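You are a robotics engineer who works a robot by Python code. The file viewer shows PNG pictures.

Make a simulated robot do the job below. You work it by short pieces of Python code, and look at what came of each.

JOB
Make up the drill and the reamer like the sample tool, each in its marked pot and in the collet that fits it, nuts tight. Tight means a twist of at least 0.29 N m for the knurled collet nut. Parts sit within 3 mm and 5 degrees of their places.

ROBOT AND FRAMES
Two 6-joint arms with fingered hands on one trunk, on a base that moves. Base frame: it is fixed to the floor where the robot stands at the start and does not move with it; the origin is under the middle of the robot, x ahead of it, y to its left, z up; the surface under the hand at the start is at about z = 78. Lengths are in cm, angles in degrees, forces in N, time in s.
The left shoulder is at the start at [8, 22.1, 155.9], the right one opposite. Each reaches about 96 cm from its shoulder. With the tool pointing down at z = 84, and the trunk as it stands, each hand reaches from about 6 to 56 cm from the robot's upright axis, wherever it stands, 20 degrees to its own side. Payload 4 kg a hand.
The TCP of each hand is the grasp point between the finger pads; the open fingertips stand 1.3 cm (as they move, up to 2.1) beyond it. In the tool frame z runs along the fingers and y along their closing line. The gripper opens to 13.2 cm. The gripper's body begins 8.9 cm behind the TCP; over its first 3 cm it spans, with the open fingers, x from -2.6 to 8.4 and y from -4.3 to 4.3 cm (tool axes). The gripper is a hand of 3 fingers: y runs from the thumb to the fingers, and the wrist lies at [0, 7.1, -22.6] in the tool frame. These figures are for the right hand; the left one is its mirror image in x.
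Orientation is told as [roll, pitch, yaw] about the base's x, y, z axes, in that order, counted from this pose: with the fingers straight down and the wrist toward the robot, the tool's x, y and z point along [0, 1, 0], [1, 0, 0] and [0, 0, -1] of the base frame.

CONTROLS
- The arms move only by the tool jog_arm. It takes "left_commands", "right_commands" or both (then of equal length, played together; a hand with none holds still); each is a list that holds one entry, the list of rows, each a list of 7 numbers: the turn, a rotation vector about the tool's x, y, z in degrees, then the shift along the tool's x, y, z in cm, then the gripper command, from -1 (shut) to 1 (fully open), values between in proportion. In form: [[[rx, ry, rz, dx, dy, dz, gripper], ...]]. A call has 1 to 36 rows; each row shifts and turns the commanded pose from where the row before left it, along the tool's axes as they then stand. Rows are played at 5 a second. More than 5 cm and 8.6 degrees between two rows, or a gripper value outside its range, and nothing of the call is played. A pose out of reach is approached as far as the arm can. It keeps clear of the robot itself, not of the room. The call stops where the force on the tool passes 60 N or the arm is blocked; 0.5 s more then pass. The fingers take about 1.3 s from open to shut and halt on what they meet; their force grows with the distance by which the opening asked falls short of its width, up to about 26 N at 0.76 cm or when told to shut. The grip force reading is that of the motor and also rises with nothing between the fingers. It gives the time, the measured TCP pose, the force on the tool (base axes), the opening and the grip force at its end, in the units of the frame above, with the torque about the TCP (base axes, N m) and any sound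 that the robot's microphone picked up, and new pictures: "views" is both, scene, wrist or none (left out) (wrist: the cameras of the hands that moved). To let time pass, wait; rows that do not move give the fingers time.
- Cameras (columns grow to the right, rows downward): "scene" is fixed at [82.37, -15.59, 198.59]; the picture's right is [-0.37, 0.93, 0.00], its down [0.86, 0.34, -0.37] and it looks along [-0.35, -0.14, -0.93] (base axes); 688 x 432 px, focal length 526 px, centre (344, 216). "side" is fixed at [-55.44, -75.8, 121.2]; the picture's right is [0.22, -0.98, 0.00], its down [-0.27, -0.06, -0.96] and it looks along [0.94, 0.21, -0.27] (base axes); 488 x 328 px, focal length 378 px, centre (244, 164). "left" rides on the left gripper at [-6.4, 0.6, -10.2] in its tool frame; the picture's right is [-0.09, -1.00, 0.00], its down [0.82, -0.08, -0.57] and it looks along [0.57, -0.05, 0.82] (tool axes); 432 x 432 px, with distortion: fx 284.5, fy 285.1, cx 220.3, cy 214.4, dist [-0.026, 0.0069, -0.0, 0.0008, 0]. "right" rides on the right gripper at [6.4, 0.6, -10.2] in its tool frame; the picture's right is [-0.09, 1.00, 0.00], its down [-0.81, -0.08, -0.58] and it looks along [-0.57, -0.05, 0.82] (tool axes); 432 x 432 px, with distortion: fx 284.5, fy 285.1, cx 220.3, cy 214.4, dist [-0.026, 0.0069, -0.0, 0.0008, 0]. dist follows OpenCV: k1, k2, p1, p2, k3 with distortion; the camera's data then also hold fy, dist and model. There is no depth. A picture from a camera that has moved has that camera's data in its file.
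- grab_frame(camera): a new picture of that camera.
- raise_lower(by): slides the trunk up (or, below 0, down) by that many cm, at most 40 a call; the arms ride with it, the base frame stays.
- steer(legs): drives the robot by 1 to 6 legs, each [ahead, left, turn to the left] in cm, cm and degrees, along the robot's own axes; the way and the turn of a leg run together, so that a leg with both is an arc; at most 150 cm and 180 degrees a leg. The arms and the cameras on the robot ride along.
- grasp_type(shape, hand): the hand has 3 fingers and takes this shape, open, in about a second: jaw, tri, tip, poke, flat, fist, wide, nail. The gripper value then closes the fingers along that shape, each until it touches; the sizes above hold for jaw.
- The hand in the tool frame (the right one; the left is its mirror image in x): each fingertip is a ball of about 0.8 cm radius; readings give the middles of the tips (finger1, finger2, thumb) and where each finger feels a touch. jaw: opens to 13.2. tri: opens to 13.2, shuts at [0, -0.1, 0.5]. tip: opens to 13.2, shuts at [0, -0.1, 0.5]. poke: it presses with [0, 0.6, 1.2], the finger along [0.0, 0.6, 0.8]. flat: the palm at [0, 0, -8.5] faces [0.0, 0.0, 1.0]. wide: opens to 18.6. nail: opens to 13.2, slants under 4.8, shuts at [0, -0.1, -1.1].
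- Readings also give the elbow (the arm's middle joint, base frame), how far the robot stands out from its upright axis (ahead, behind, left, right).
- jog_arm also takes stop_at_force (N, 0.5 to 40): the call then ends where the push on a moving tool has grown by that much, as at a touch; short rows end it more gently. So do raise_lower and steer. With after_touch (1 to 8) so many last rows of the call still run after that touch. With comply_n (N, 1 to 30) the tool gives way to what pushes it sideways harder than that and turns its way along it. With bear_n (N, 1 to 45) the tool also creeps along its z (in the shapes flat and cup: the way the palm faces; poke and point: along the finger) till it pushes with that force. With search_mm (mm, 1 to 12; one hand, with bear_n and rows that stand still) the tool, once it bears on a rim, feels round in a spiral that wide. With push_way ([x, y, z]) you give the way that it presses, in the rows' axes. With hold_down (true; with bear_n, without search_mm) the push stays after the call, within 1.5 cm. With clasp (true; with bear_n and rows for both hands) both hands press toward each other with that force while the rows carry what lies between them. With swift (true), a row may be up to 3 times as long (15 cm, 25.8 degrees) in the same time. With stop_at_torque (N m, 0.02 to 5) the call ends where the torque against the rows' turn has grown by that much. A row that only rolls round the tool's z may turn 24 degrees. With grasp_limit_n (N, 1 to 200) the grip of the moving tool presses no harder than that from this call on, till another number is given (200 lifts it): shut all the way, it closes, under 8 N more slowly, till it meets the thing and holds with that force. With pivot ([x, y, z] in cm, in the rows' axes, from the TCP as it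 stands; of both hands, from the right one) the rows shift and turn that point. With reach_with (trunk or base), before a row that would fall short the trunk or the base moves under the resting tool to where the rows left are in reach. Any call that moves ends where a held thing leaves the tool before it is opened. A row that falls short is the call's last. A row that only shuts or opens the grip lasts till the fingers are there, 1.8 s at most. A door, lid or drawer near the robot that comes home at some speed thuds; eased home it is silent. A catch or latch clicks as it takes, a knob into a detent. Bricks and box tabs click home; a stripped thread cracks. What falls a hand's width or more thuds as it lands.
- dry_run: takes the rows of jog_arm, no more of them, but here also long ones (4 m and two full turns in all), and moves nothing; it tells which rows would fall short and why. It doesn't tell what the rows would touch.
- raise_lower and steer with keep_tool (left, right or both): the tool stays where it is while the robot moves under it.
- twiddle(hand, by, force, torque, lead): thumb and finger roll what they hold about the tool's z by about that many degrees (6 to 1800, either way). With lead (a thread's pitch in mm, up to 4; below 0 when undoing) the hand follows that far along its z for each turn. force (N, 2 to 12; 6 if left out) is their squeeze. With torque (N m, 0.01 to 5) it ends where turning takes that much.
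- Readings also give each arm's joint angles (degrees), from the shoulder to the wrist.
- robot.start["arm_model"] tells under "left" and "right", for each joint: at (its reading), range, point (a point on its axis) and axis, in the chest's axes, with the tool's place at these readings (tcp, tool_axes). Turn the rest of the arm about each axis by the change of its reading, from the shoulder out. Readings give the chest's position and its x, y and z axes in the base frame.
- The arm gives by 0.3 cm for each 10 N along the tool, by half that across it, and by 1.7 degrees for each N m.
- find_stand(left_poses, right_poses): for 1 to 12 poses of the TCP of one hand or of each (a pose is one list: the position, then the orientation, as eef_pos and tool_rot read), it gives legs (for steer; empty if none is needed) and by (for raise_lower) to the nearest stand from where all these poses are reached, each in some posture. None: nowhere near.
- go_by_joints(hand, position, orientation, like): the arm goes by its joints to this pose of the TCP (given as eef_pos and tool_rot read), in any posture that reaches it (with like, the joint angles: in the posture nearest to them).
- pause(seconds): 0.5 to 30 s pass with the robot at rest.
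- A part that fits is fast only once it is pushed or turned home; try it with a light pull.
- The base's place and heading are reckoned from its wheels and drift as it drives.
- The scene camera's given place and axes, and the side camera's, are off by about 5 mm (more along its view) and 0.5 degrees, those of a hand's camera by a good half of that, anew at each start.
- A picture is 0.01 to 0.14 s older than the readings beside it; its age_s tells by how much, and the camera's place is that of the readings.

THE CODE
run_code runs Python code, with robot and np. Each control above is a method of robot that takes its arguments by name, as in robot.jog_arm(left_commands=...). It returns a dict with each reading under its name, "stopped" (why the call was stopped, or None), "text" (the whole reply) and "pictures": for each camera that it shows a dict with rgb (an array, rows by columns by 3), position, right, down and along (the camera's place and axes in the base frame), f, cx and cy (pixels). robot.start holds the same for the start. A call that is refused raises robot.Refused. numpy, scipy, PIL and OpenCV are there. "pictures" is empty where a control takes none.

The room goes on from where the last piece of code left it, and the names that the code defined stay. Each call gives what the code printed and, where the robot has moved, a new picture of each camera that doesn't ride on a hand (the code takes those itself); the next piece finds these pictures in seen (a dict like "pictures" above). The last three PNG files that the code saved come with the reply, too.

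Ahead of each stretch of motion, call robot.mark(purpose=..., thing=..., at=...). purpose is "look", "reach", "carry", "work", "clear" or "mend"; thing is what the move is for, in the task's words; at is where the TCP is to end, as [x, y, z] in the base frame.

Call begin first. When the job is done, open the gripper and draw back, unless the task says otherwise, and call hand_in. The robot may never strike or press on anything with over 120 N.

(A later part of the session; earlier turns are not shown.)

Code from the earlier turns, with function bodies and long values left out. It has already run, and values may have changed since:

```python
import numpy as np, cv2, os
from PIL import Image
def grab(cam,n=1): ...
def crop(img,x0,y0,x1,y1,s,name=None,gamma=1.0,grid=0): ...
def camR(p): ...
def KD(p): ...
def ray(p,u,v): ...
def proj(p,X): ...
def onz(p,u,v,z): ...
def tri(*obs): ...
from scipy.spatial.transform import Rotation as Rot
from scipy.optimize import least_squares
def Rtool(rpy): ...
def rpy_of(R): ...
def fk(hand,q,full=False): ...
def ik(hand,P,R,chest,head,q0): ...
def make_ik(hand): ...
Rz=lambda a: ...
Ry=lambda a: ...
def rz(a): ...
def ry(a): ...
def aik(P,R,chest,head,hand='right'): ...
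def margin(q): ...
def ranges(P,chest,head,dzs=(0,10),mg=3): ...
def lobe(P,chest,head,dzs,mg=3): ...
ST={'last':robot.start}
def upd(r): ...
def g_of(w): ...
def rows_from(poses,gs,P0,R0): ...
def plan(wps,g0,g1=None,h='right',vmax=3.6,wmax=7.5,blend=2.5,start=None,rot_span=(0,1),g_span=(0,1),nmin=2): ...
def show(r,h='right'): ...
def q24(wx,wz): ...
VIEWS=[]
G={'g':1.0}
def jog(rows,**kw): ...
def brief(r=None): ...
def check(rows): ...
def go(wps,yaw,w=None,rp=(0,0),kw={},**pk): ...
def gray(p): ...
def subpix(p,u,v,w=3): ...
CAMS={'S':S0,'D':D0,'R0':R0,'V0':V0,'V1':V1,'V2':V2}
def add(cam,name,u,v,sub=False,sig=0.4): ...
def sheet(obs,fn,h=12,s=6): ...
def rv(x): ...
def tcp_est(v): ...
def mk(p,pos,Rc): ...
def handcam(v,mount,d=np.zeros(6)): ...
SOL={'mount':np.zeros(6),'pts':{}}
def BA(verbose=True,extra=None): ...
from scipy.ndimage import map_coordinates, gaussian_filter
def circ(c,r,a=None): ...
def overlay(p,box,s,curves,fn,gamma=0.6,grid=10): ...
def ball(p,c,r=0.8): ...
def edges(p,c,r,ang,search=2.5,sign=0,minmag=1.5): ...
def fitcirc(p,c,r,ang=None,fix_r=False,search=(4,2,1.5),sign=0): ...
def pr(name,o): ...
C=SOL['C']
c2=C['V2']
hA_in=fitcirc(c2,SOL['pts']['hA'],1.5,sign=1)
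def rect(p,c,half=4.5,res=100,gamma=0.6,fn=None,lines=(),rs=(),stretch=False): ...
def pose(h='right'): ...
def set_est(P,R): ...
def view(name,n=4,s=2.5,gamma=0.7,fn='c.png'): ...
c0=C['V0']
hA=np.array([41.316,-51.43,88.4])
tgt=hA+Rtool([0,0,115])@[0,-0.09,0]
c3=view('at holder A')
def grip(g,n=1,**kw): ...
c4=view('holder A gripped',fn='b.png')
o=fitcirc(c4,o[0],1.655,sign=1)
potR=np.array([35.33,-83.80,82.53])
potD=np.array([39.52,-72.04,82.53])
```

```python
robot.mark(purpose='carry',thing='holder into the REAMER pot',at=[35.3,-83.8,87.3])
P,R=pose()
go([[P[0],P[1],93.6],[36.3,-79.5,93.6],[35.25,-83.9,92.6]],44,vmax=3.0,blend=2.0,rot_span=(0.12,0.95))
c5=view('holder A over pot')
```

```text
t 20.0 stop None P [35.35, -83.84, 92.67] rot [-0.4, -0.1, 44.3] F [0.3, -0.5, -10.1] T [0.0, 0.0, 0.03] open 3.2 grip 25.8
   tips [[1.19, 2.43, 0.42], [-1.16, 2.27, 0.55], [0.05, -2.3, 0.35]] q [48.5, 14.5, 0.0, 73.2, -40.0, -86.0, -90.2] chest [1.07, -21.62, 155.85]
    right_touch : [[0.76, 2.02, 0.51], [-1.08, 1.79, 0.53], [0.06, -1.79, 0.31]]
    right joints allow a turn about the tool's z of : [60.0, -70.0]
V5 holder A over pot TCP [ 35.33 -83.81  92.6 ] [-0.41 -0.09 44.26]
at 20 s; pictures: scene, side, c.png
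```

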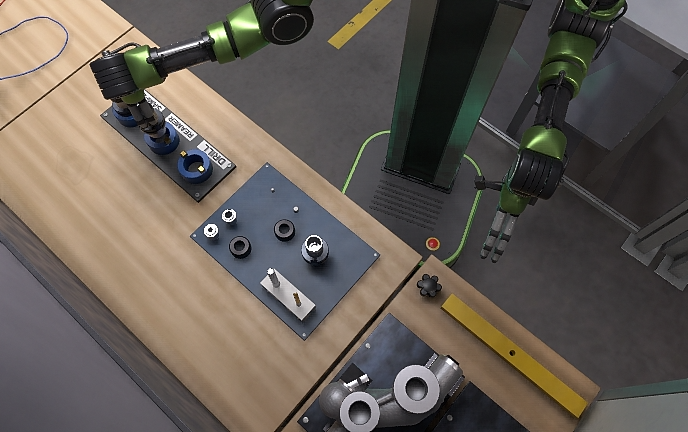

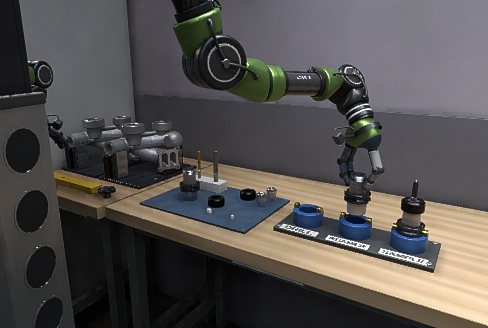

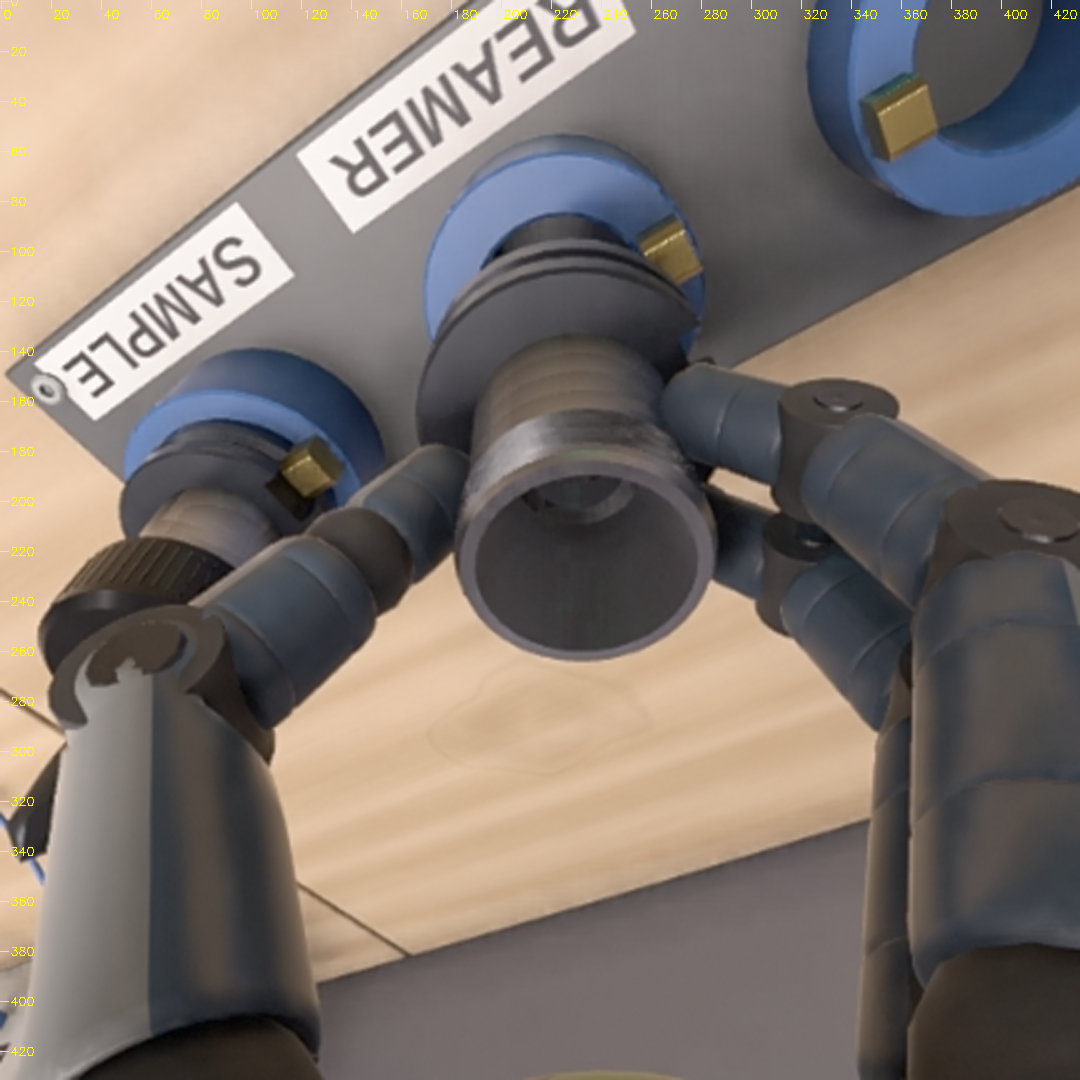

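```python
def auto(c,names,sig=0.4):
    for nme in names:
        u,v=proj(c,SOL['pts'][nme])[0]; u2,v2=subpix(c,u,v); 
        if np.hypot(u2-u,v2-v)<4: add(c['key'],nme,u2,v2,sig=sig)
        else: print('skip',nme,u,v,u2,v2)
auto(c5,['Re_b','Re_c','Re_d','Sa_a','Sa_b','Sa_d']); add('V5','s_ns',17.9,154.8,sig=0.6)
auto(c3,['blk_a','blk_b','blk_c']); add('V3','t_fr',20.2,240.6,sig=.6); add('V3','pinS',243,80.3,sig=.8)
u,v=proj(c3,[41.378,-51.37,88.4])[0]; add('V3','hA',u,v,sig=0.2); u,v=proj(c2,hA_in[0])[0]; add('V2','hA',u,v,sig=0.2)
BA(False); C=SOL['C']; print({k:SOL['pts'][k] for k in['hA','Re_a','Re_c']})
def frame_of(ax):
    ax=ax/np.linalg.norm(ax); a=np.cross([0,1,0],ax); a/=np.linalg.norm(a); return a,np.cross(ax,a),ax
def circ3(c,ax,r,h,ang):
    a,b,n=frame_of(ax); t=np.radians(np.array(ang,float)); return c+n*h+r*(np.outer(np.cos(t),a)+np.outer(np.sin(t),b))
def edges3(p,fn,ang,search,sign,minmag=1.5):
    im=gaussian_filter(255*(p['rgbf']/255)**0.7,(0.5,0.5,0)); ang=np.array(ang,float)
    uv=proj(p,fn(ang,1)); t=proj(p,fn(ang+1,1))-uv; n=np.stack([t[:,1],-t[:,0]],1); n/=np.linalg.norm(n,axis=1)[:,None]
    n*=np.sign(((proj(p,fn(ang,1.01))-uv)*n).sum(1))[:,None]
    ss=np.arange(-search-.5,search+.51,0.1); out=[]
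    for a,q,m in zip(ang,uv,n):
        xy=q+np.outer(ss,m)
        if xy.min()<1 or xy.max()>430: continue
        prf=np.stack([map_coordinates(im[...,k],[xy[:,1],xy[:,0]],order=3,prefilter=False) for k in range(3)],1)
        d=prf[10:]-prf[:-10]; g=np.linalg.norm(d,axis=1) if sign==0 else sign*d.sum(1)/1.73
        i=np.argmax(g)
        if 0<i<len(g)-1 and g[i]>minmag: out.append([a,*(q+m*ss[i+5]),*m])
    return np.array(out).reshape(-1,5)
def fit3(p,c,rings,tilt=(0,0),search=(4,2,1.5),tilt_sd=5,z_sd=1):
    """rings: (r,h,angles,sign). returns centre, axis"""
    x=np.r_[c,tilt].astype(float); z0=c[2]
    ax=lambda x:np.array([np.tan(np.radians(x[3])),np.tan(np.radians(x[4])),1])
    for se in search:
        E=[edges3(p,lambda a,k,r=r,h=h:circ3(x[:3],ax(x),r*k,h,a),ang,se,sg) for r,h,ang,sg in rings]
        def f(x): return np.concatenate([((proj(p,circ3(x[:3],ax(x),r,h,e[:,0]))-e[:,1:3])*e[:,3:]).sum(1)/0.3 for (r,h,_,_),e in zip(rings,E) if len(e)]+[x[3:]/tilt_sd,[(x[2]-z0)/z_sd]])
        s=least_squares(f,x,loss='cauchy',f_scale=1); x=s.x
    a=ax(x); print('   fit3 c',x[:3],'tilt deg',x[3:],'mad px %.2f'%(0.3*np.median(abs(s.fun))),[len(e) for e in E])
    return x[:3],a/np.linalg.norm(a),[circ3(x[:3],a,r,h,ang) for r,h,ang,_ in rings]
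def near(c,p,span=85,step=3):
    a=np.degrees(np.arctan2(p['position'][1]-c[1],p['position'][0]-c[0])); return np.arange(a-span,a+span,step)
ALL=np.arange(0,360,4)
for k in('V2','V3'):
    o=fitcirc(C[k],SOL['pts']['hA'],1.65,sign=1); pr(k+' rim',o)
    for z in(4.6,4.7,4.8): pr('  flange %.1f'%z,fitcirc(C[k],o[0]-[0,0,z],3.16,ang=np.r_[np.arange(165,300,3)],search=(3,1.5)))
c5=C['V5']; c5['key']='V5'
c=c5['Pt']+c5['Rt']@[-0.05,0.25,-1.9]
H=fit3(c5,c,[(1.645,0,ALL,1),(3.155,-4.7,np.arange(95,225,3),0)])
o1=fitcirc(c5,potR,3.9,ang=np.arange(100,230,3),search=(3,1.5)); pr('pot outer',o1)
for k,pt in(('V0',potR),('V1',potR),('V1',potD)): pr(k,fitcirc(C[k],pt,2.45,sign=1,search=(2,1.5)))
pr('V1 outer',fitcirc(C['V1'],potD,3.9,search=(2,1.5)))
print('holder bottom',H[0]-9.8*H[1])
overlay(c5,(150,40,310,280),5,H[2]+[circ(o1[0],o1[1]),circ(potR,2.45)],'a.png')
```

```text
mount [ 0.21 -0.27 -0.03  0.2  -0.29 -0.08] sd [0.09 0.1  0.28 0.14 0.13 0.2 ] odo [-0.    0.09 -0.03] cost 16.50863573171097 123
{'hA': array([ 41.25, -51.48,  88.52]), 'Re_a': array([ 30.3 , -76.64,  79.22]), 'Re_c': array([ 26.94, -86.02,  79.23])}
V2 rim [41.254, -51.483, 88.517] r 1.632 mad 0.006 n 90
  flange 4.6 [41.245, -51.458, 83.917] r 3.167 mad 0.009 n 36
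  flange 4.7 [41.274, -51.451, 83.817] r 3.173 mad 0.008 n 36
  flange 4.8 [41.306, -51.434, 83.717] r 3.189 mad 0.008 n 37
V3 rim [41.253, -51.48, 88.517] r 1.639 mad 0.004 n 85
  flange 4.6 [41.232, -51.49, 83.917] r 3.148 mad 0.004 n 43
  flange 4.7 [41.278, -51.47, 83.817] r 3.173 mad 0.005 n 42
  flange 4.8 [41.334, -51.417, 83.717] r 3.229 mad 0.006 n 39
   fit3 c [ 35.46 -83.64  94.53] tilt deg [0.43 1.04] mad px 0.09 [90, 41]
pot outer [35.378, -83.77, 82.53] r 3.945 mad 0.007 n 41
V0 [35.32, -83.761, 82.53] r 2.454 mad 0.011 n 71
V1 [35.315, -83.769, 82.53] r 2.440 mad 0.012 n 67
V1 [39.486, -72.019, 82.53] r 2.459 mad 0.011 n 90
V1 outer [39.545, -72.052, 82.53] r 3.973 mad 0.022 n 87
holder bottom [ 35.39 -83.82  84.73]
at 20 s; pictures: a.png
```

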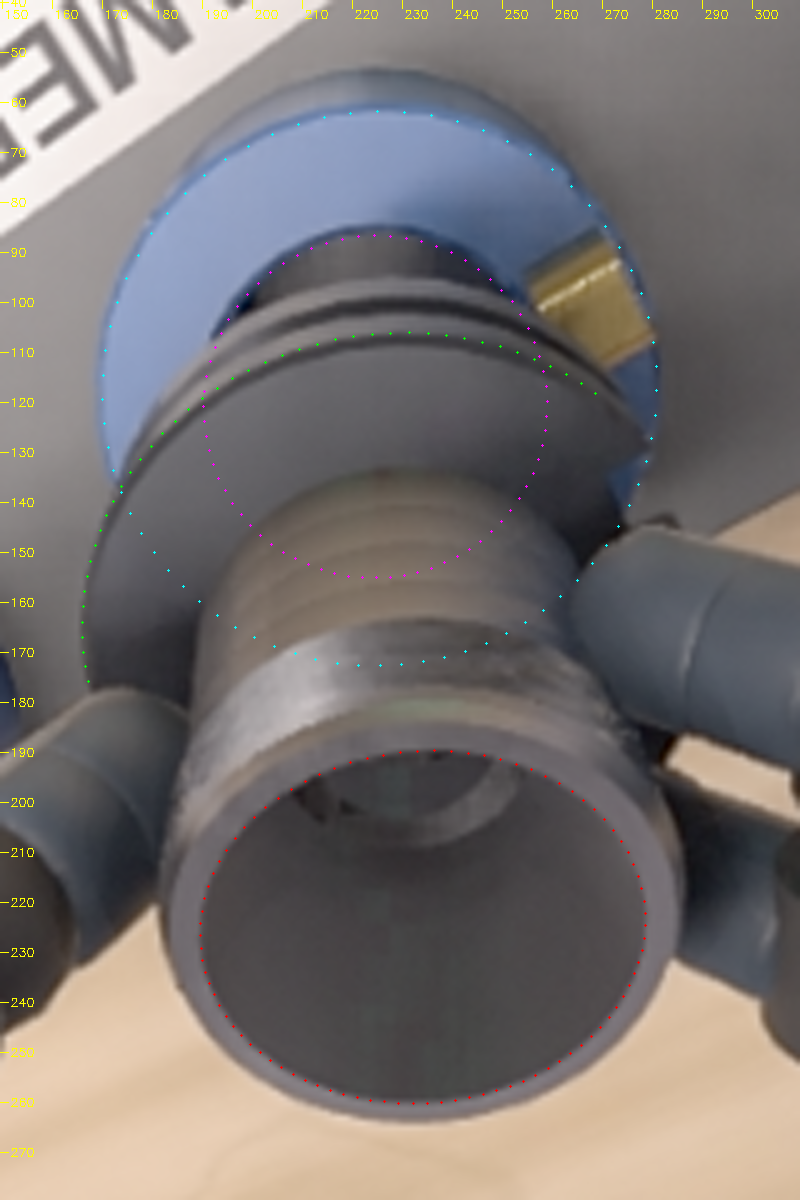

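```python
potR=np.array([35.31,-83.75,82.6]); potD=np.array([39.47,-72.0,82.6])
fc=H[0]-4.7*H[1]; w=onz(c5,279.3,127.5,fc[2]); a=np.degrees(np.arctan2(w[1]-fc[1],w[0]-fc[0])); slot=a-14.7
print('corner r',np.hypot(*(w-fc)[:2]),'slot',slot)
def align(c,ax,goal_xy,dyaw=0,frac=1.0,Pt=None,Rt=None):
    """TCP pose that makes the held axis (through c) vertical over goal_xy, c staying at its height"""
    P,R=(Pt,Rt) if Pt is not None else pose()
    k=np.cross(ax,[0,0,1.]); Q=rz(dyaw)@Rot.from_rotvec(k*frac).as_matrix()
    cn=np.array([goal_xy[0],goal_xy[1],c[2]]); return cn+Q@(P-c),Q@R
set_est(c5['Pt'],c5['Rt'])
Pn,Rn=align(H[0],H[1],potR,dyaw=np.clip(70.35-slot,-3,3))
print(Pn,rpy_of(Rn))
def descend(Pn,Rn,z_align,z_end,step=0.5,g=None,n_al=2,**kw):
    P0,R0=pose(); g=G['g'] if g is None else g; poses=[]
    rvv=Rot.from_matrix(R0.T@Rn).as_rotvec()
    for k in range(1,n_al+1):
        s=k/n_al; poses.append((P0+s*(np.array([Pn[0],Pn[1],z_align])-P0),R0@Rot.from_rotvec(rvv*s).as_matrix()))
    n=int(np.ceil(abs(z_align-z_end)/step))
    for z in np.linspace(z_align,z_end,n+1)[1:]: poses.append((np.array([Pn[0],Pn[1],z]),Rn))
    r=jog(rows_from(poses,[g]*len(poses),P0,R0),**kw); brief(r); return r
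if abs(slot-70.35)<4:
    descend(Pn,Rn,91.6,86.9,step=0.4,stop_at_force=9)
    c6=view('holder A lowered')
```

```text
corner r 3.1800219243726655 slot 68.3173826982454
[ 35.21 -83.91  92.59] [ 0.03 -1.12 46.31]
t 23.3 stop None P [35.25, -83.91, 87.31] rot [0.2, -0.9, 46.4] F [2.2, 0.2, -2.5] T [0.0, 0.01, 0.07] open 3.2 grip 26.2
   tips [[1.19, 2.43, 0.42], [-1.16, 2.27, 0.55], [0.05, -2.3, 0.35]] q [49.2, 17.1, 0.0, 60.6, -40.1, -77.0, -86.4] chest [1.04, -21.5, 155.79]
    right_touch : [[0.76, 1.99, 0.56], [-0.99, 1.8, 0.46], [0.15, -1.82, 0.33]]
    right joints allow a turn about the tool's z of : [280.0, -70.0]
V6 holder A lowered TCP [ 35.25 -83.9   87.31] [ 0.2  -0.9  46.34]
at 23 s; pictures: scene, side, c.png
```

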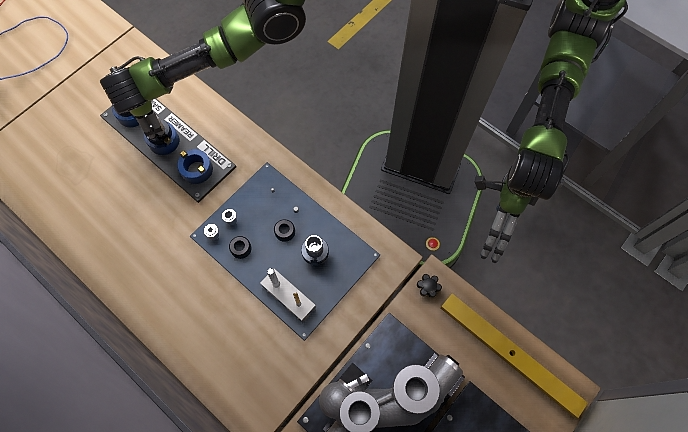

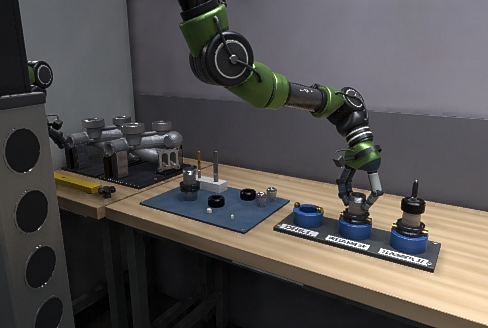

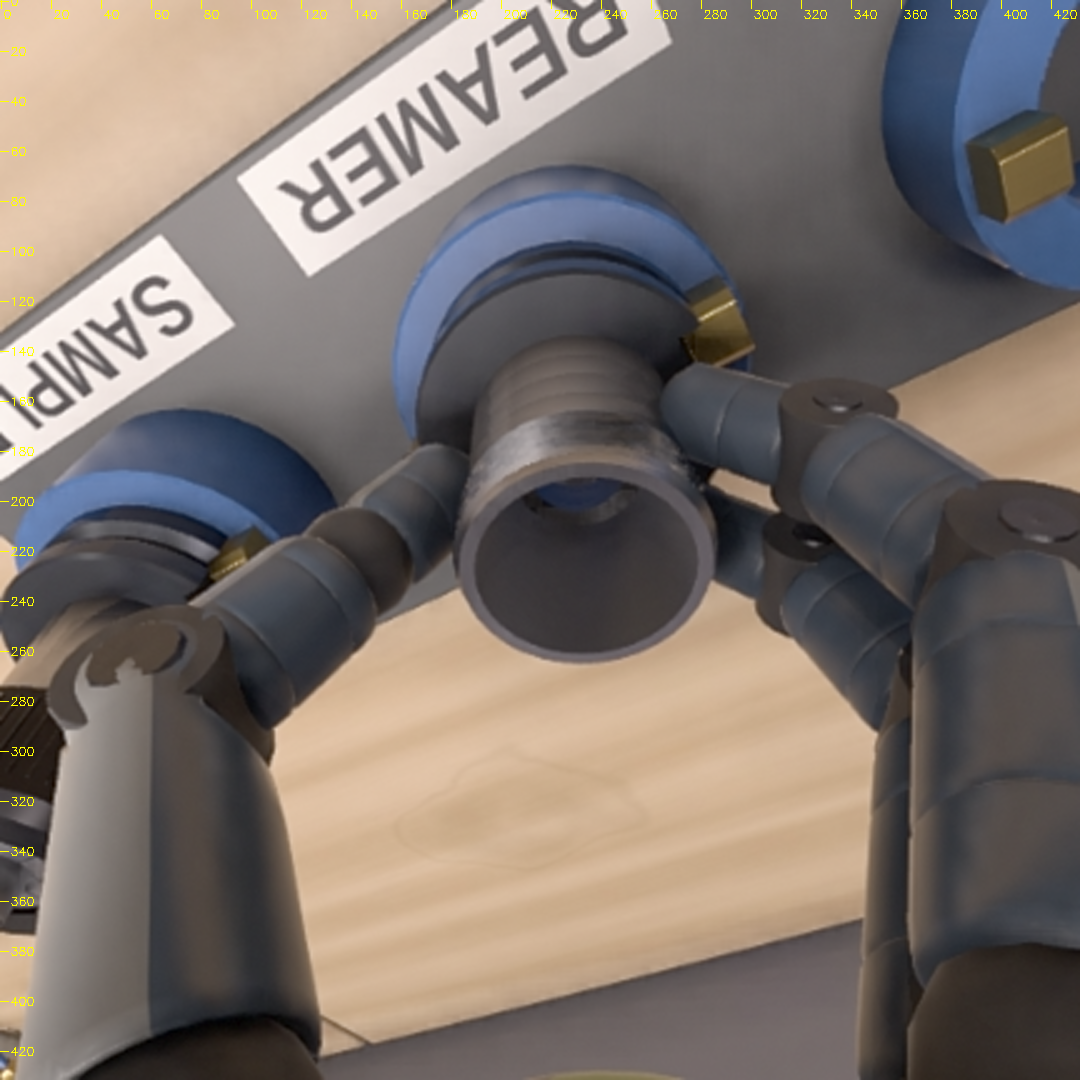

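```python
S1=grab('scene',6); D1=grab('side',6)
cS=SOL['C']['S']; cD=SOL['C']['D']
hB=onz(cS,313.4,242.6,88.5); print(hB)
rect(cS,[hB[0],hB[1],83.85],4.2,100,fn='a.png',lines=[(15.5,0.8),(15.5,-0.8)],rs=[3.15],stretch=True)
chest=np.array([0.98,-21.3,155.86])
def qq(P,y): 
    s=aik(P,Rtool([0,0,y]),chest,0); return s[0] if s else None
for y in(60,65,70,75,155,160,165,170): print('hB',y,qq([hB[0],hB[1],86.5],y),qq([hB[0],hB[1],93.6],y))
for y in(30,35,40,115,120,125,130): print('pD',y,qq([39.47,-72,87.3],y),qq([39.47,-72,93.6],y))
```

```text
[ 49.55 -35.2   88.5 ]
hB 60 [ -17.66   16.59    0.     59.17  -26.79 -105.94  -42.73] [ -17.66   13.48    0.     75.74  -29.34 -117.82  -49.54]
hB 65 [ -18.2    15.76    0.     60.38  -28.95 -104.24  -46.87] [ -18.2    12.76    0.     76.72  -31.4  -115.79  -53.99]
hB 70 [ -18.71   14.87    0.     61.63  -30.95 -102.38  -50.95] [ -18.71   11.98    0.     77.77  -33.25 -113.61  -58.33]
hB 75 [ -19.17   13.95    0.     62.93  -32.79 -100.36  -54.97] [ -19.17   11.16    0.     78.86  -34.87 -111.29  -62.56]
hB 155 [ -17.71   -1.18    0.     81.75  -32.91  -53.71 -123.81] [ -17.71   -3.03    0.     95.74  -29.13  -64.13 -131.1 ]
hB 160 [ -16.96   -1.8     0.     82.42  -30.08  -50.79 -129.96] [ -16.96   -3.63    0.     96.37  -26.23  -61.49 -136.84]
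hB 165 [ -16.13   -2.34    0.     83.    -26.68  -48.09 -136.64] [ -16.13   -4.16    0.     96.92  -22.93  -59.09 -142.94]
hB 170 [ -15.25   -2.79    0.     83.48  -22.68  -45.69 -143.88] [ -15.25   -4.6     0.     97.38  -19.21  -56.99 -149.4 ]
pD 30 [ 34.3   12.53   0.    66.29 -35.81 -97.3  -63.  ] [  34.3    10.31    0.     79.97  -37.25 -106.52  -69.96]
pD 35 [ 33.98  11.52   0.    67.66 -37.12 -94.85 -66.93] [  33.98    9.39    0.     81.17  -38.27 -103.87  -73.97]
pD 40 [ 33.72  10.5    0.    69.02 -38.24 -92.27 -70.83] [  33.72    8.45    0.     82.37  -39.07 -101.11  -77.94]
pD 115 [  38.73   -2.33    0.     84.37  -22.92  -47.32 -143.32] [  38.73   -3.83    0.     96.58  -19.89  -57.3  -148.25]
pD 120 [  39.64   -2.71    0.     84.77  -18.49  -45.27 -150.91] [  39.64   -4.2     0.     96.96  -15.86  -55.5  -155.01]
pD 125 [  40.59   -2.99    0.     85.07  -13.52  -43.66 -159.01] [  40.59   -4.48    0.     97.25  -11.49  -54.1  -162.08]
pD 130 [  41.58   -3.18    0.     85.27   -8.12  -42.56 -167.54] [  41.58   -4.67    0.     97.44   -6.85  -53.15 -169.41]
at 23 s; pictures: a.png
```

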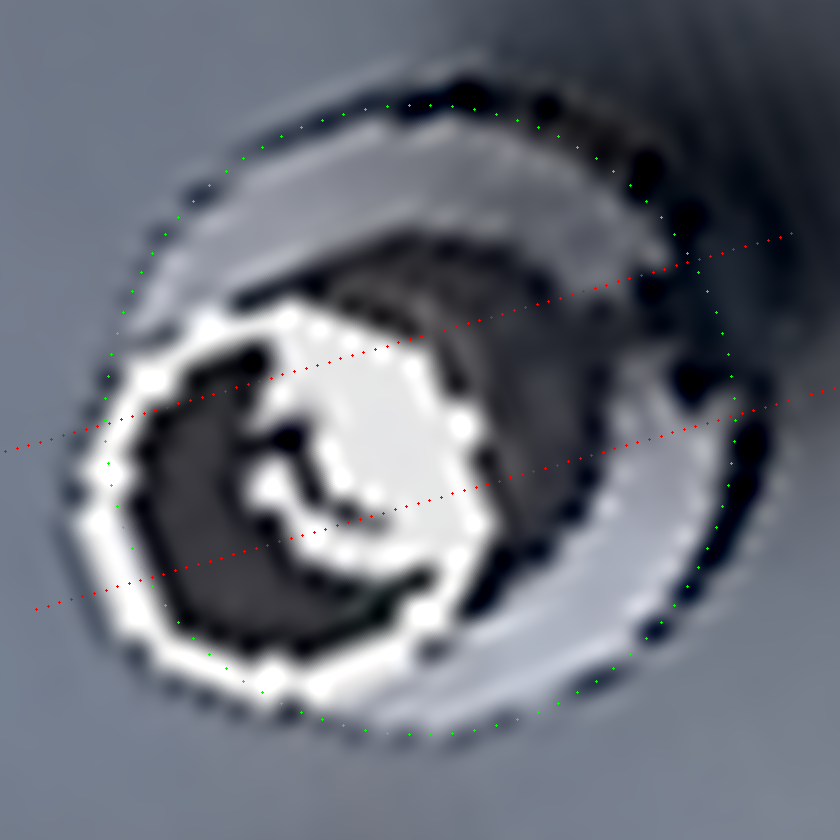

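```python
robot.mark(purpose='clear',thing='holder in the REAMER pot',at=[35.25,-83.9,87.3])
grip(g_of(6.6))
c7=view('holder A released',fn='b.png')
HR=fit3(c7,[35.31,-83.75,89.3],[(1.64,0,ALL,1),(3.16,-4.65,np.arange(95,225,3),0)])
robot.mark(purpose='reach',thing='holder for the drill',at=[49.55,-35.2,86.5])
P,R=pose()
go([[P[0],P[1],93.2],[49.5,-35.3,92.6]],72,w=6.6,blend=2.5,rot_span=(0.08,0.85))
c8=view('over holder B')
```

```text
t 25.6 stop None P [35.2, -83.92, 87.33] rot [0.3, -0.8, 46.2] F [-0.1, 0.3, -0.5] T [0.02, 0.0, 0.03] open 6.51 grip 0.1
   tips [[1.21, 4.13, 0.47], [-1.2, 4.06, 0.53], [0.02, -4.14, 0.41]] q [49.2, 17.3, 0.0, 60.4, -40.1, -77.2, -86.4] chest [1.0, -21.47, 155.77]
    right_mean force : [0.94, 0.08, -1.69]
    right joints allow a turn about the tool's z of : [280.0, -70.0]
V7 holder A released TCP [ 35.18 -84.02  87.35] [ 0.34 -0.88 46.2 ]
   fit3 c [ 35.33 -83.83  89.33] tilt deg [0.05 0.05] mad px 0.09 [90, 39]
t 30.3 stop None P [49.56, -35.24, 92.31] rot [-0.2, -0.1, 71.8] F [-0.3, -0.1, -0.2] T [0.0, -0.04, -0.04] open 6.52 grip 0.1
   tips [[1.21, 4.13, 0.47], [-1.2, 4.06, 0.53], [0.02, -4.14, 0.41]] q [-19.0, 11.3, 0.0, 77.1, -33.3, -111.2, -58.7] chest [0.91, -21.16, 155.94]
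    right joints allow a turn about the tool's z of : [10.0, -110.0]
V8 over holder B TCP [ 49.64 -35.23  92.35] [-0.16 -0.19 71.83]
at 30 s; pictures: scene, side, b.png, c.png
```

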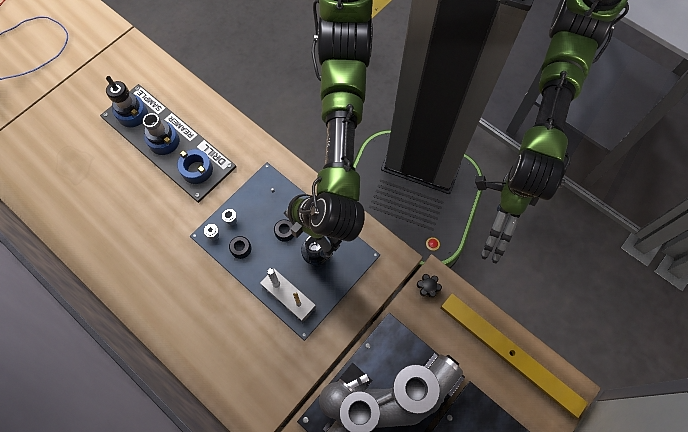

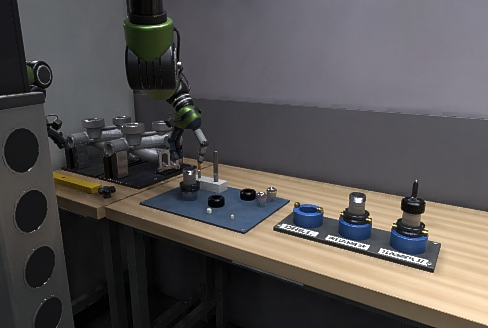

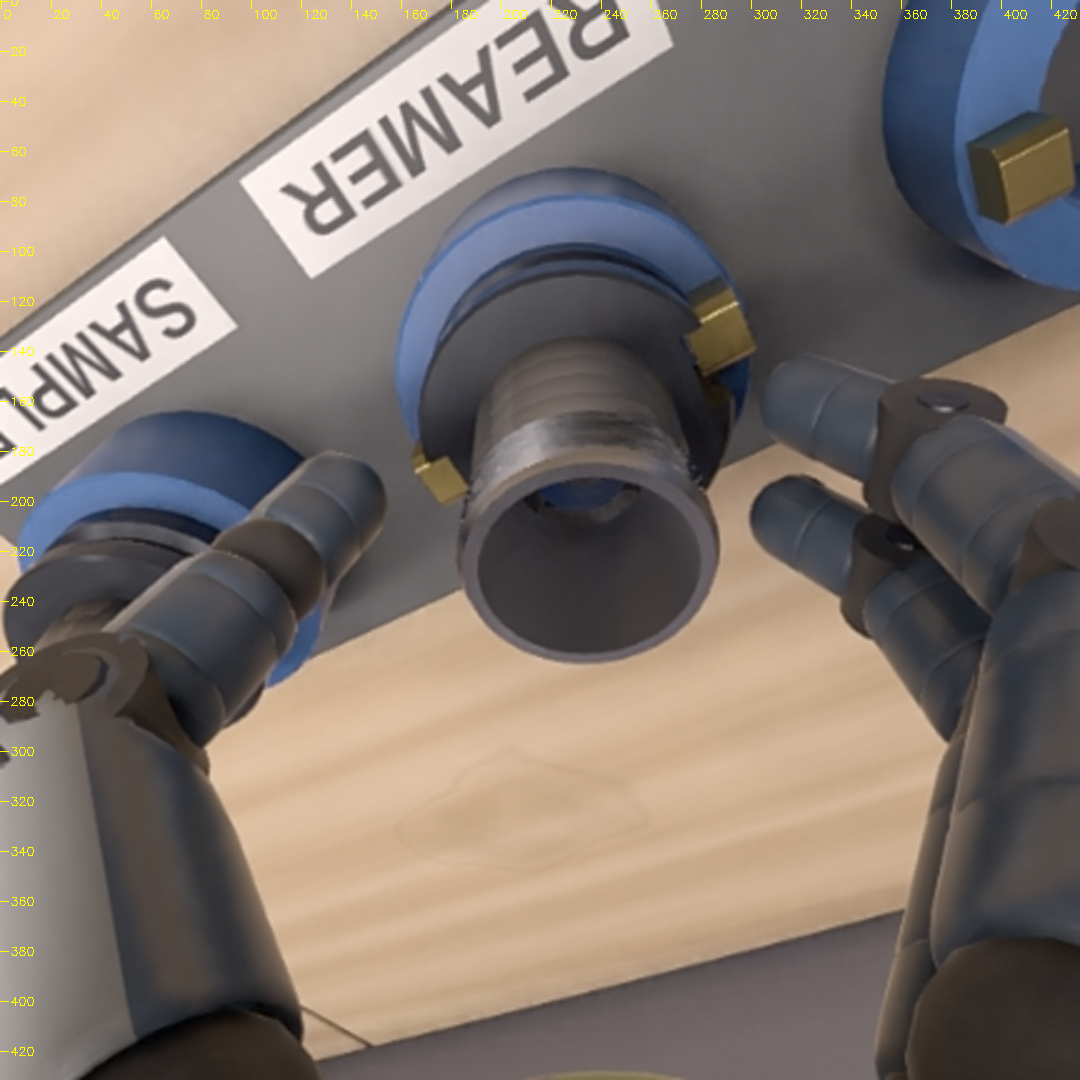

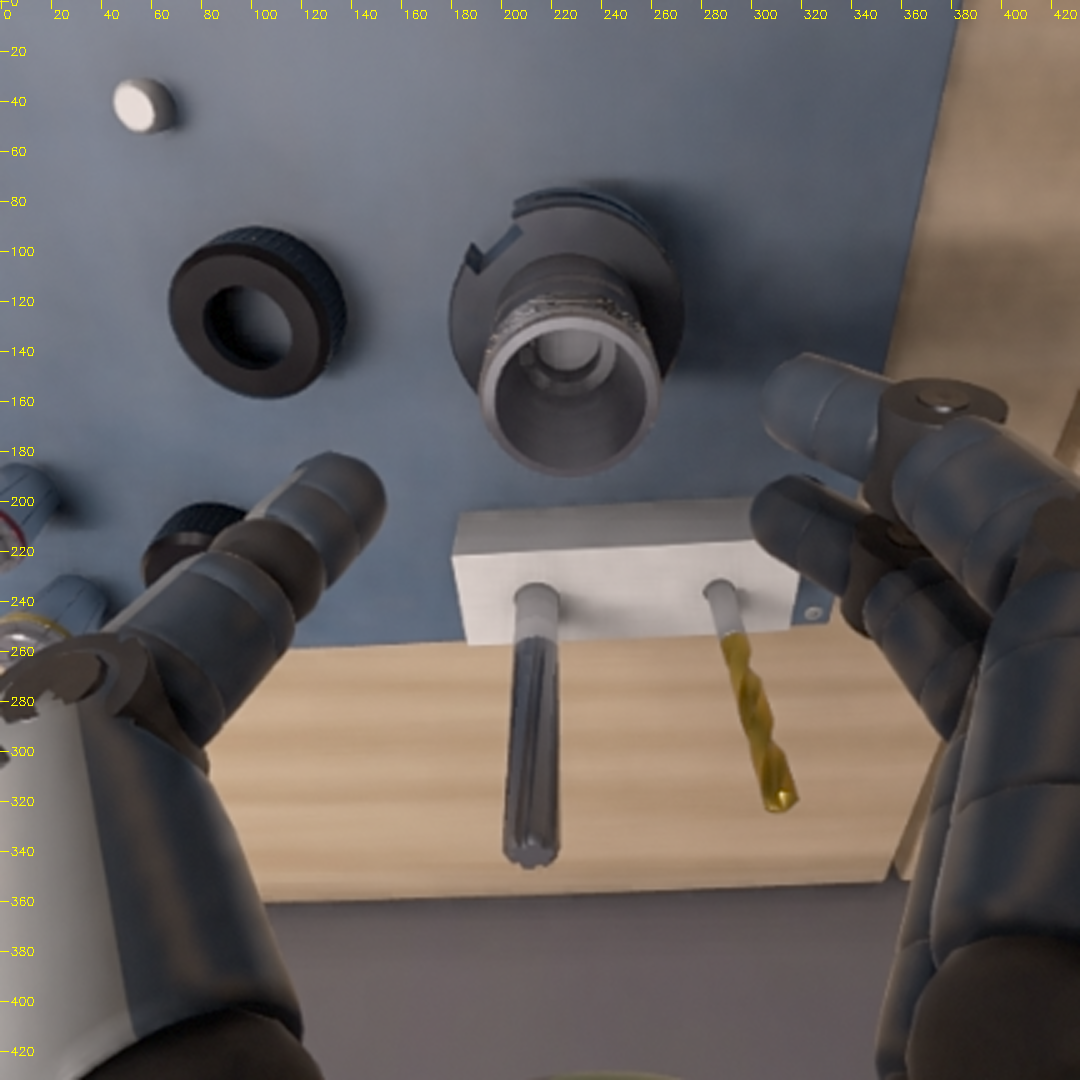

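```python
auto(c8,['blk_a','blk_b','blk_d']); add('V8','pinB',53.2,41.2,sig=.6); add('V8','reamfoot',214.4,238.7,sig=.6); add('V8','drillfoot',287.4,236,sig=.6); add('V8','reamtop',211.8,340.3,sig=.6); add('V8','drilltop',311.5,318,sig=.8)
auto(c7,['Re_b','Re_c','Re_d','Sa_a','Sa_b'])
for k,cc in(('V8',c8),('V2',C['V2']),('V3',C['V3'])):
    for nme in('nut1','nut2'):
        if (k,nme) in(('V8','nut2'),('V3','nut1')): continue
        o=fitcirc(cc,SOL['pts'][nme],1.25,search=(3,1.5)); pr(k+nme,o)
BA(False); C=SOL['C']
for k in C: C[k]['key']=k
c8=C['V8']; set_est(c8['Pt'],c8['Rt'])
print({k:SOL['pts'][k] for k in['hA','Re_a','Re_c','reamtop','reamfoot','drilltop','drillfoot','nut1','nut2']})
zt=SOL['pts']['hA'][2]
o=fitcirc(c8,[49.55,-35.2,zt],1.64,sign=1); pr('hB',o); hB=o[0]
rect(c8,hB-[0,0,4.65],4.2,110,fn='a.png',lines=[(17,0.8),(17,-0.8)],rs=[3.16],stretch=True)
crop(c8['rgbf'],60,80,145,170,10,'b.png',0.4,10)
```

```text
V8nut1 [46.625, -44.514, 81.027] r 1.342 mad 0.007 n 90
V2nut1 [46.547, -44.58, 81.027] r 1.182 mad 0.030 n 81
V2nut2 [54.495, -52.568, 81.023] r 1.342 mad 0.014 n 80
V3nut2 [54.567, -52.576, 81.023] r 1.335 mad 0.017 n 83
mount [ 0.16 -0.26 -0.    0.18 -0.26 -0.16] sd [0.08 0.09 0.27 0.13 0.12 0.12] odo [-0.05  0.15 -0.02] cost 24.823918446903 149
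{'hA': array([ 41.29, -51.43,  88.47]), 'Re_a': array([ 30.35, -76.67,  79.12]), 'Re_c': array([ 26.99, -86.08,  79.12]), 'reamtop': array([ 59.78, -40.5 ,  91.95]), 'reamfoot': array([ 59.79, -40.45,  81.56]), 'drilltop': array([ 61.99, -33.9 ,  90.78]), 'drillfoot': array([ 62.21, -33.85,  81.56]), 'nut1': array([ 46.63, -44.46,  80.95]), 'nut2': array([ 54.26, -52.52,  80.95])}
hB [49.682, -35.094, 88.471] r 1.631 mad 0.005 n 90
at 30 s; pictures: a.png, b.png
```

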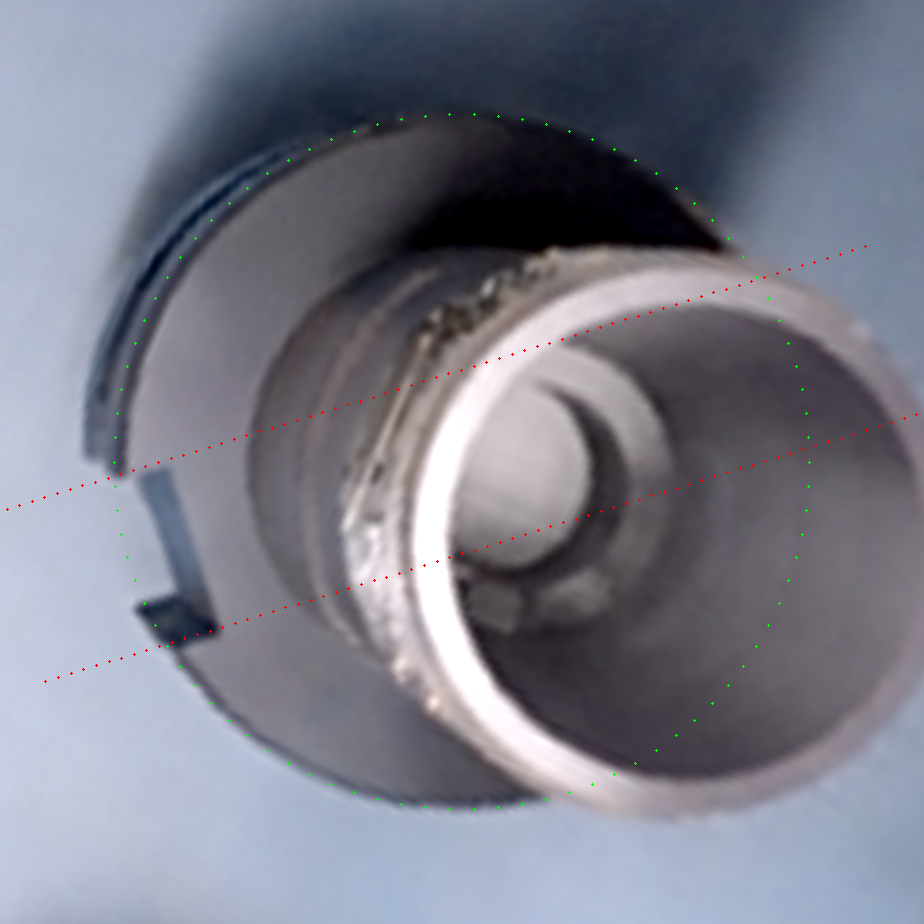

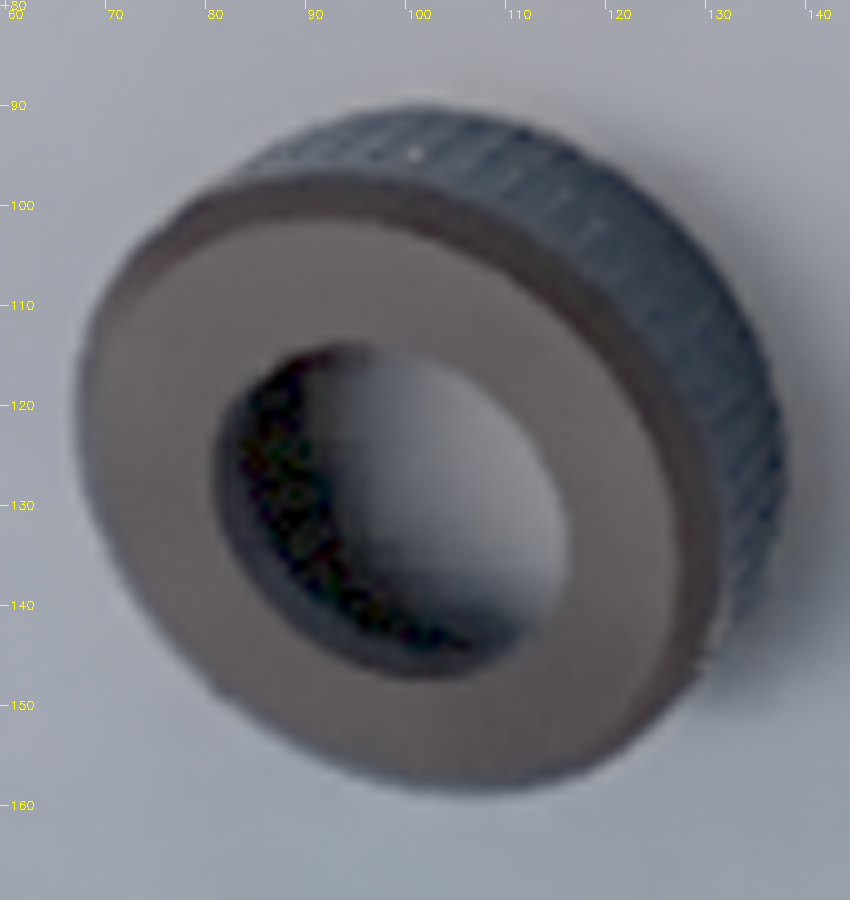

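```python
tgt=hB-Rtool([0,0,71.5])@[-0.04,0.2,0]; tgt[2]=86.45
go([[tgt[0],tgt[1],90.5],tgt],71.5,vmax=2.0,blend=1.0)
grip(-1,2)
c9=view('holder B gripped',fn='b.png')
H=fit3(c9,hB,[(1.64,0,ALL,1),(3.16,-4.65,np.r_[np.arange(105,178,3),np.arange(215,240,3)],0)]); print('in tool',c9['Rt'].T@(H[0]-c9['Pt']))
```

```text
t 31.5 stop None P [49.5, -35.11, 86.5] rot [0.0, -0.1, 71.4] F [-0.1, 0.0, -0.4] T [0.02, 0.01, -0.04] open 6.52 grip 0.0
   tips [[1.21, 4.13, 0.47], [-1.2, 4.06, 0.53], [0.02, -4.14, 0.41]] q [-19.0, 13.9, 0.0, 63.5, -31.4, -102.3, -52.2] chest [0.93, -21.17, 155.94]
    right joints allow a turn about the tool's z of : [230.0, -110.0]
t 33.6 stop None P [49.47, -35.34, 86.41] rot [-0.2, -0.3, 71.3] F [-0.4, -1.0, 0.2] T [0.06, 0.02, -0.08] open 3.23 grip 26.1
   tips [[1.19, 2.31, 0.47], [-1.23, 2.4, 0.48], [0.01, -2.41, 0.27]] q [-18.9, 13.8, 0.0, 63.4, -31.3, -102.1, -52.1] chest [0.92, -21.19, 155.94]
    right_mean force : [0.14, 0.19, 0.09]
    right_touch : [[0.94, 1.87, 0.51], [-0.81, 2.07, 0.51], [-0.13, -1.6, 0.27]]
    right joints allow a turn about the tool's z of : [230.0, -110.0]
V9 holder B gripped TCP [ 49.52 -35.27  86.46] [-0.1  -0.3  71.25]
   fit3 c [ 49.7  -35.07  88.55] tilt deg [-0.02 -0.15] mad px 0.08 [90, 26]
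in tool [-0.1   0.26 -2.09]
at 34 s; pictures: scene, side, b.png
```

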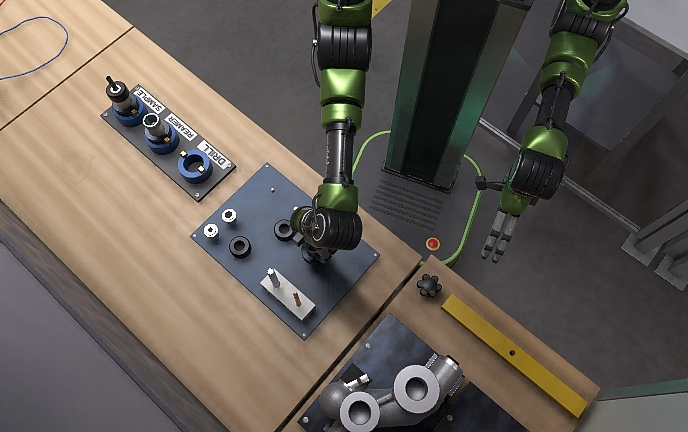

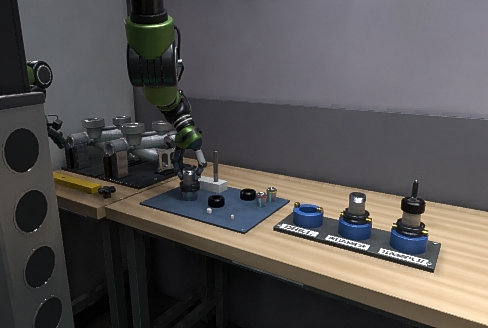

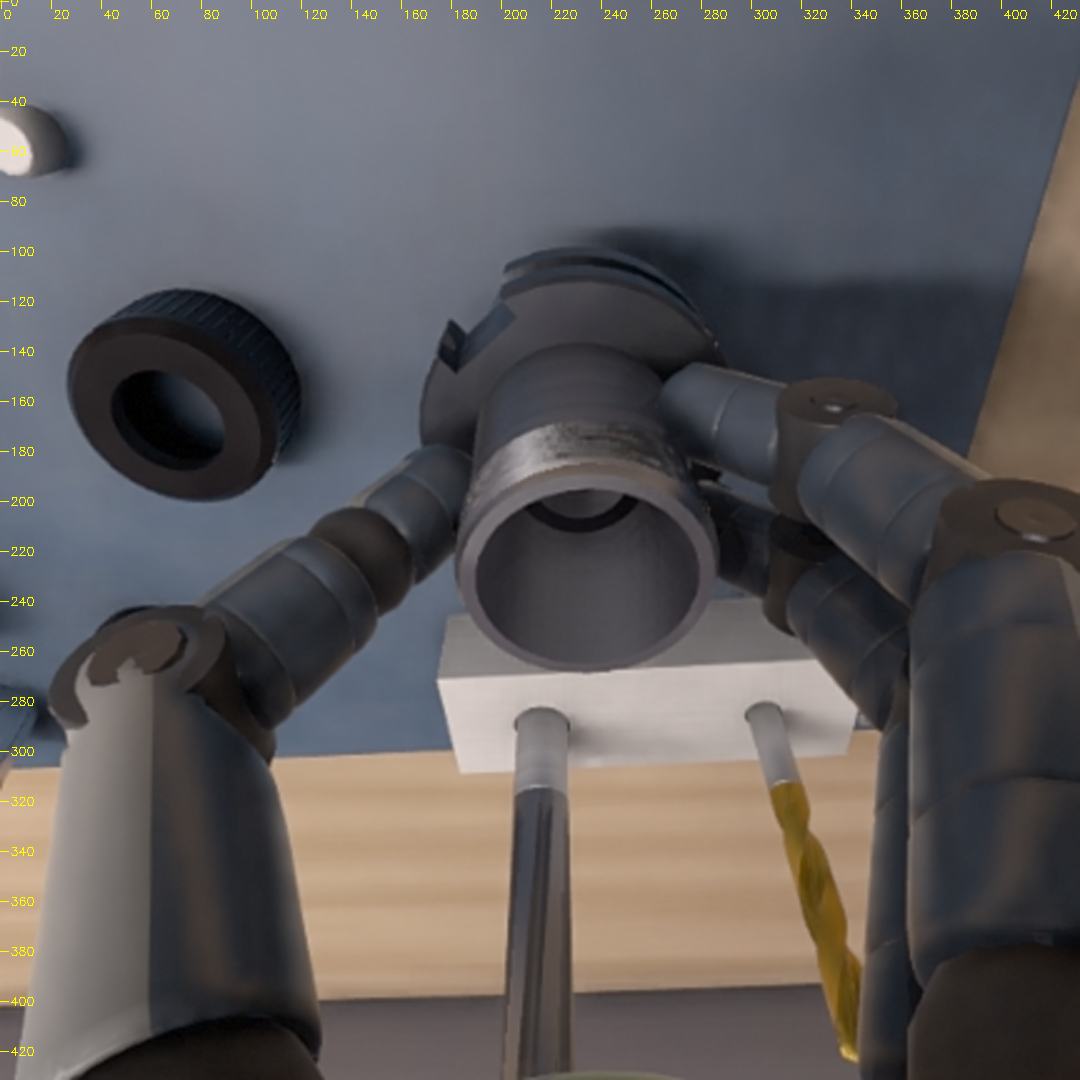

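```python
robot.mark(purpose='carry',thing='holder into the DRILL pot',at=[39.5,-72.1,87.3])
P,R=pose()
t=potD-Rtool([0,0,124.6])@[-0.08,0.28,0]
go([[P[0],P[1],93.3],[40.3,-68.5,93.3],[t[0],t[1],92.5]],124.6,vmax=3.0,blend=2.0,rot_span=(0.08,0.95))
c10=view('holder B over pot')
c=c10['Pt']+c10['Rt']@[-0.1,0.28,-2.05]
H=fit3(c10,c,[(1.64,0,ALL,1),(3.16,-4.65,np.r_[np.arange(158,231,3),np.arange(268,295,3)],0)])
o1=fitcirc(c10,potD,3.945,ang=np.arange(130,235,3),search=(3,1.5)); pr('pot outer',o1)
print('holder bottom',H[0]-9.8*H[1])
fc=H[0]-4.65*H[1]
rect(c10,fc,4.2,110,fn='a.png',lines=[(70.35,0.8),(70.35,-0.8)],rs=[3.16],stretch=True)
```

```text
t 38.2 stop None P [39.71, -72.36, 92.66] rot [0.7, 0.2, 124.9] F [-0.6, -0.4, -10.1] T [-0.01, -0.01, 0.01] open 3.17 grip 26.3
   tips [[1.19, 2.31, 0.47], [-1.23, 2.4, 0.48], [0.01, -2.41, 0.27]] q [40.4, -4.3, 0.0, 96.0, -12.3, -53.2, -161.5] chest [1.01, -21.5, 155.87]
    right_touch : [[0.86, 1.78, 0.47], [-0.88, 1.96, 0.5], [-0.1, -1.73, 0.24]]
    right joints allow a turn about the tool's z of : [110.0, 0.0]
V10 holder B over pot TCP [ 39.73 -72.36  92.66] [  0.61   0.15 124.85]
   fit3 c [ 39.7  -72.03  94.6 ] tilt deg [0.39 1.41] mad px 0.10 [90, 32]
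pot outer [39.69, -72.128, 82.6] r 4.108 mad 0.018 n 31
holder bottom [ 39.64 -72.27  84.8 ]
at 38 s; pictures: scene, side, c.png, a.png
```

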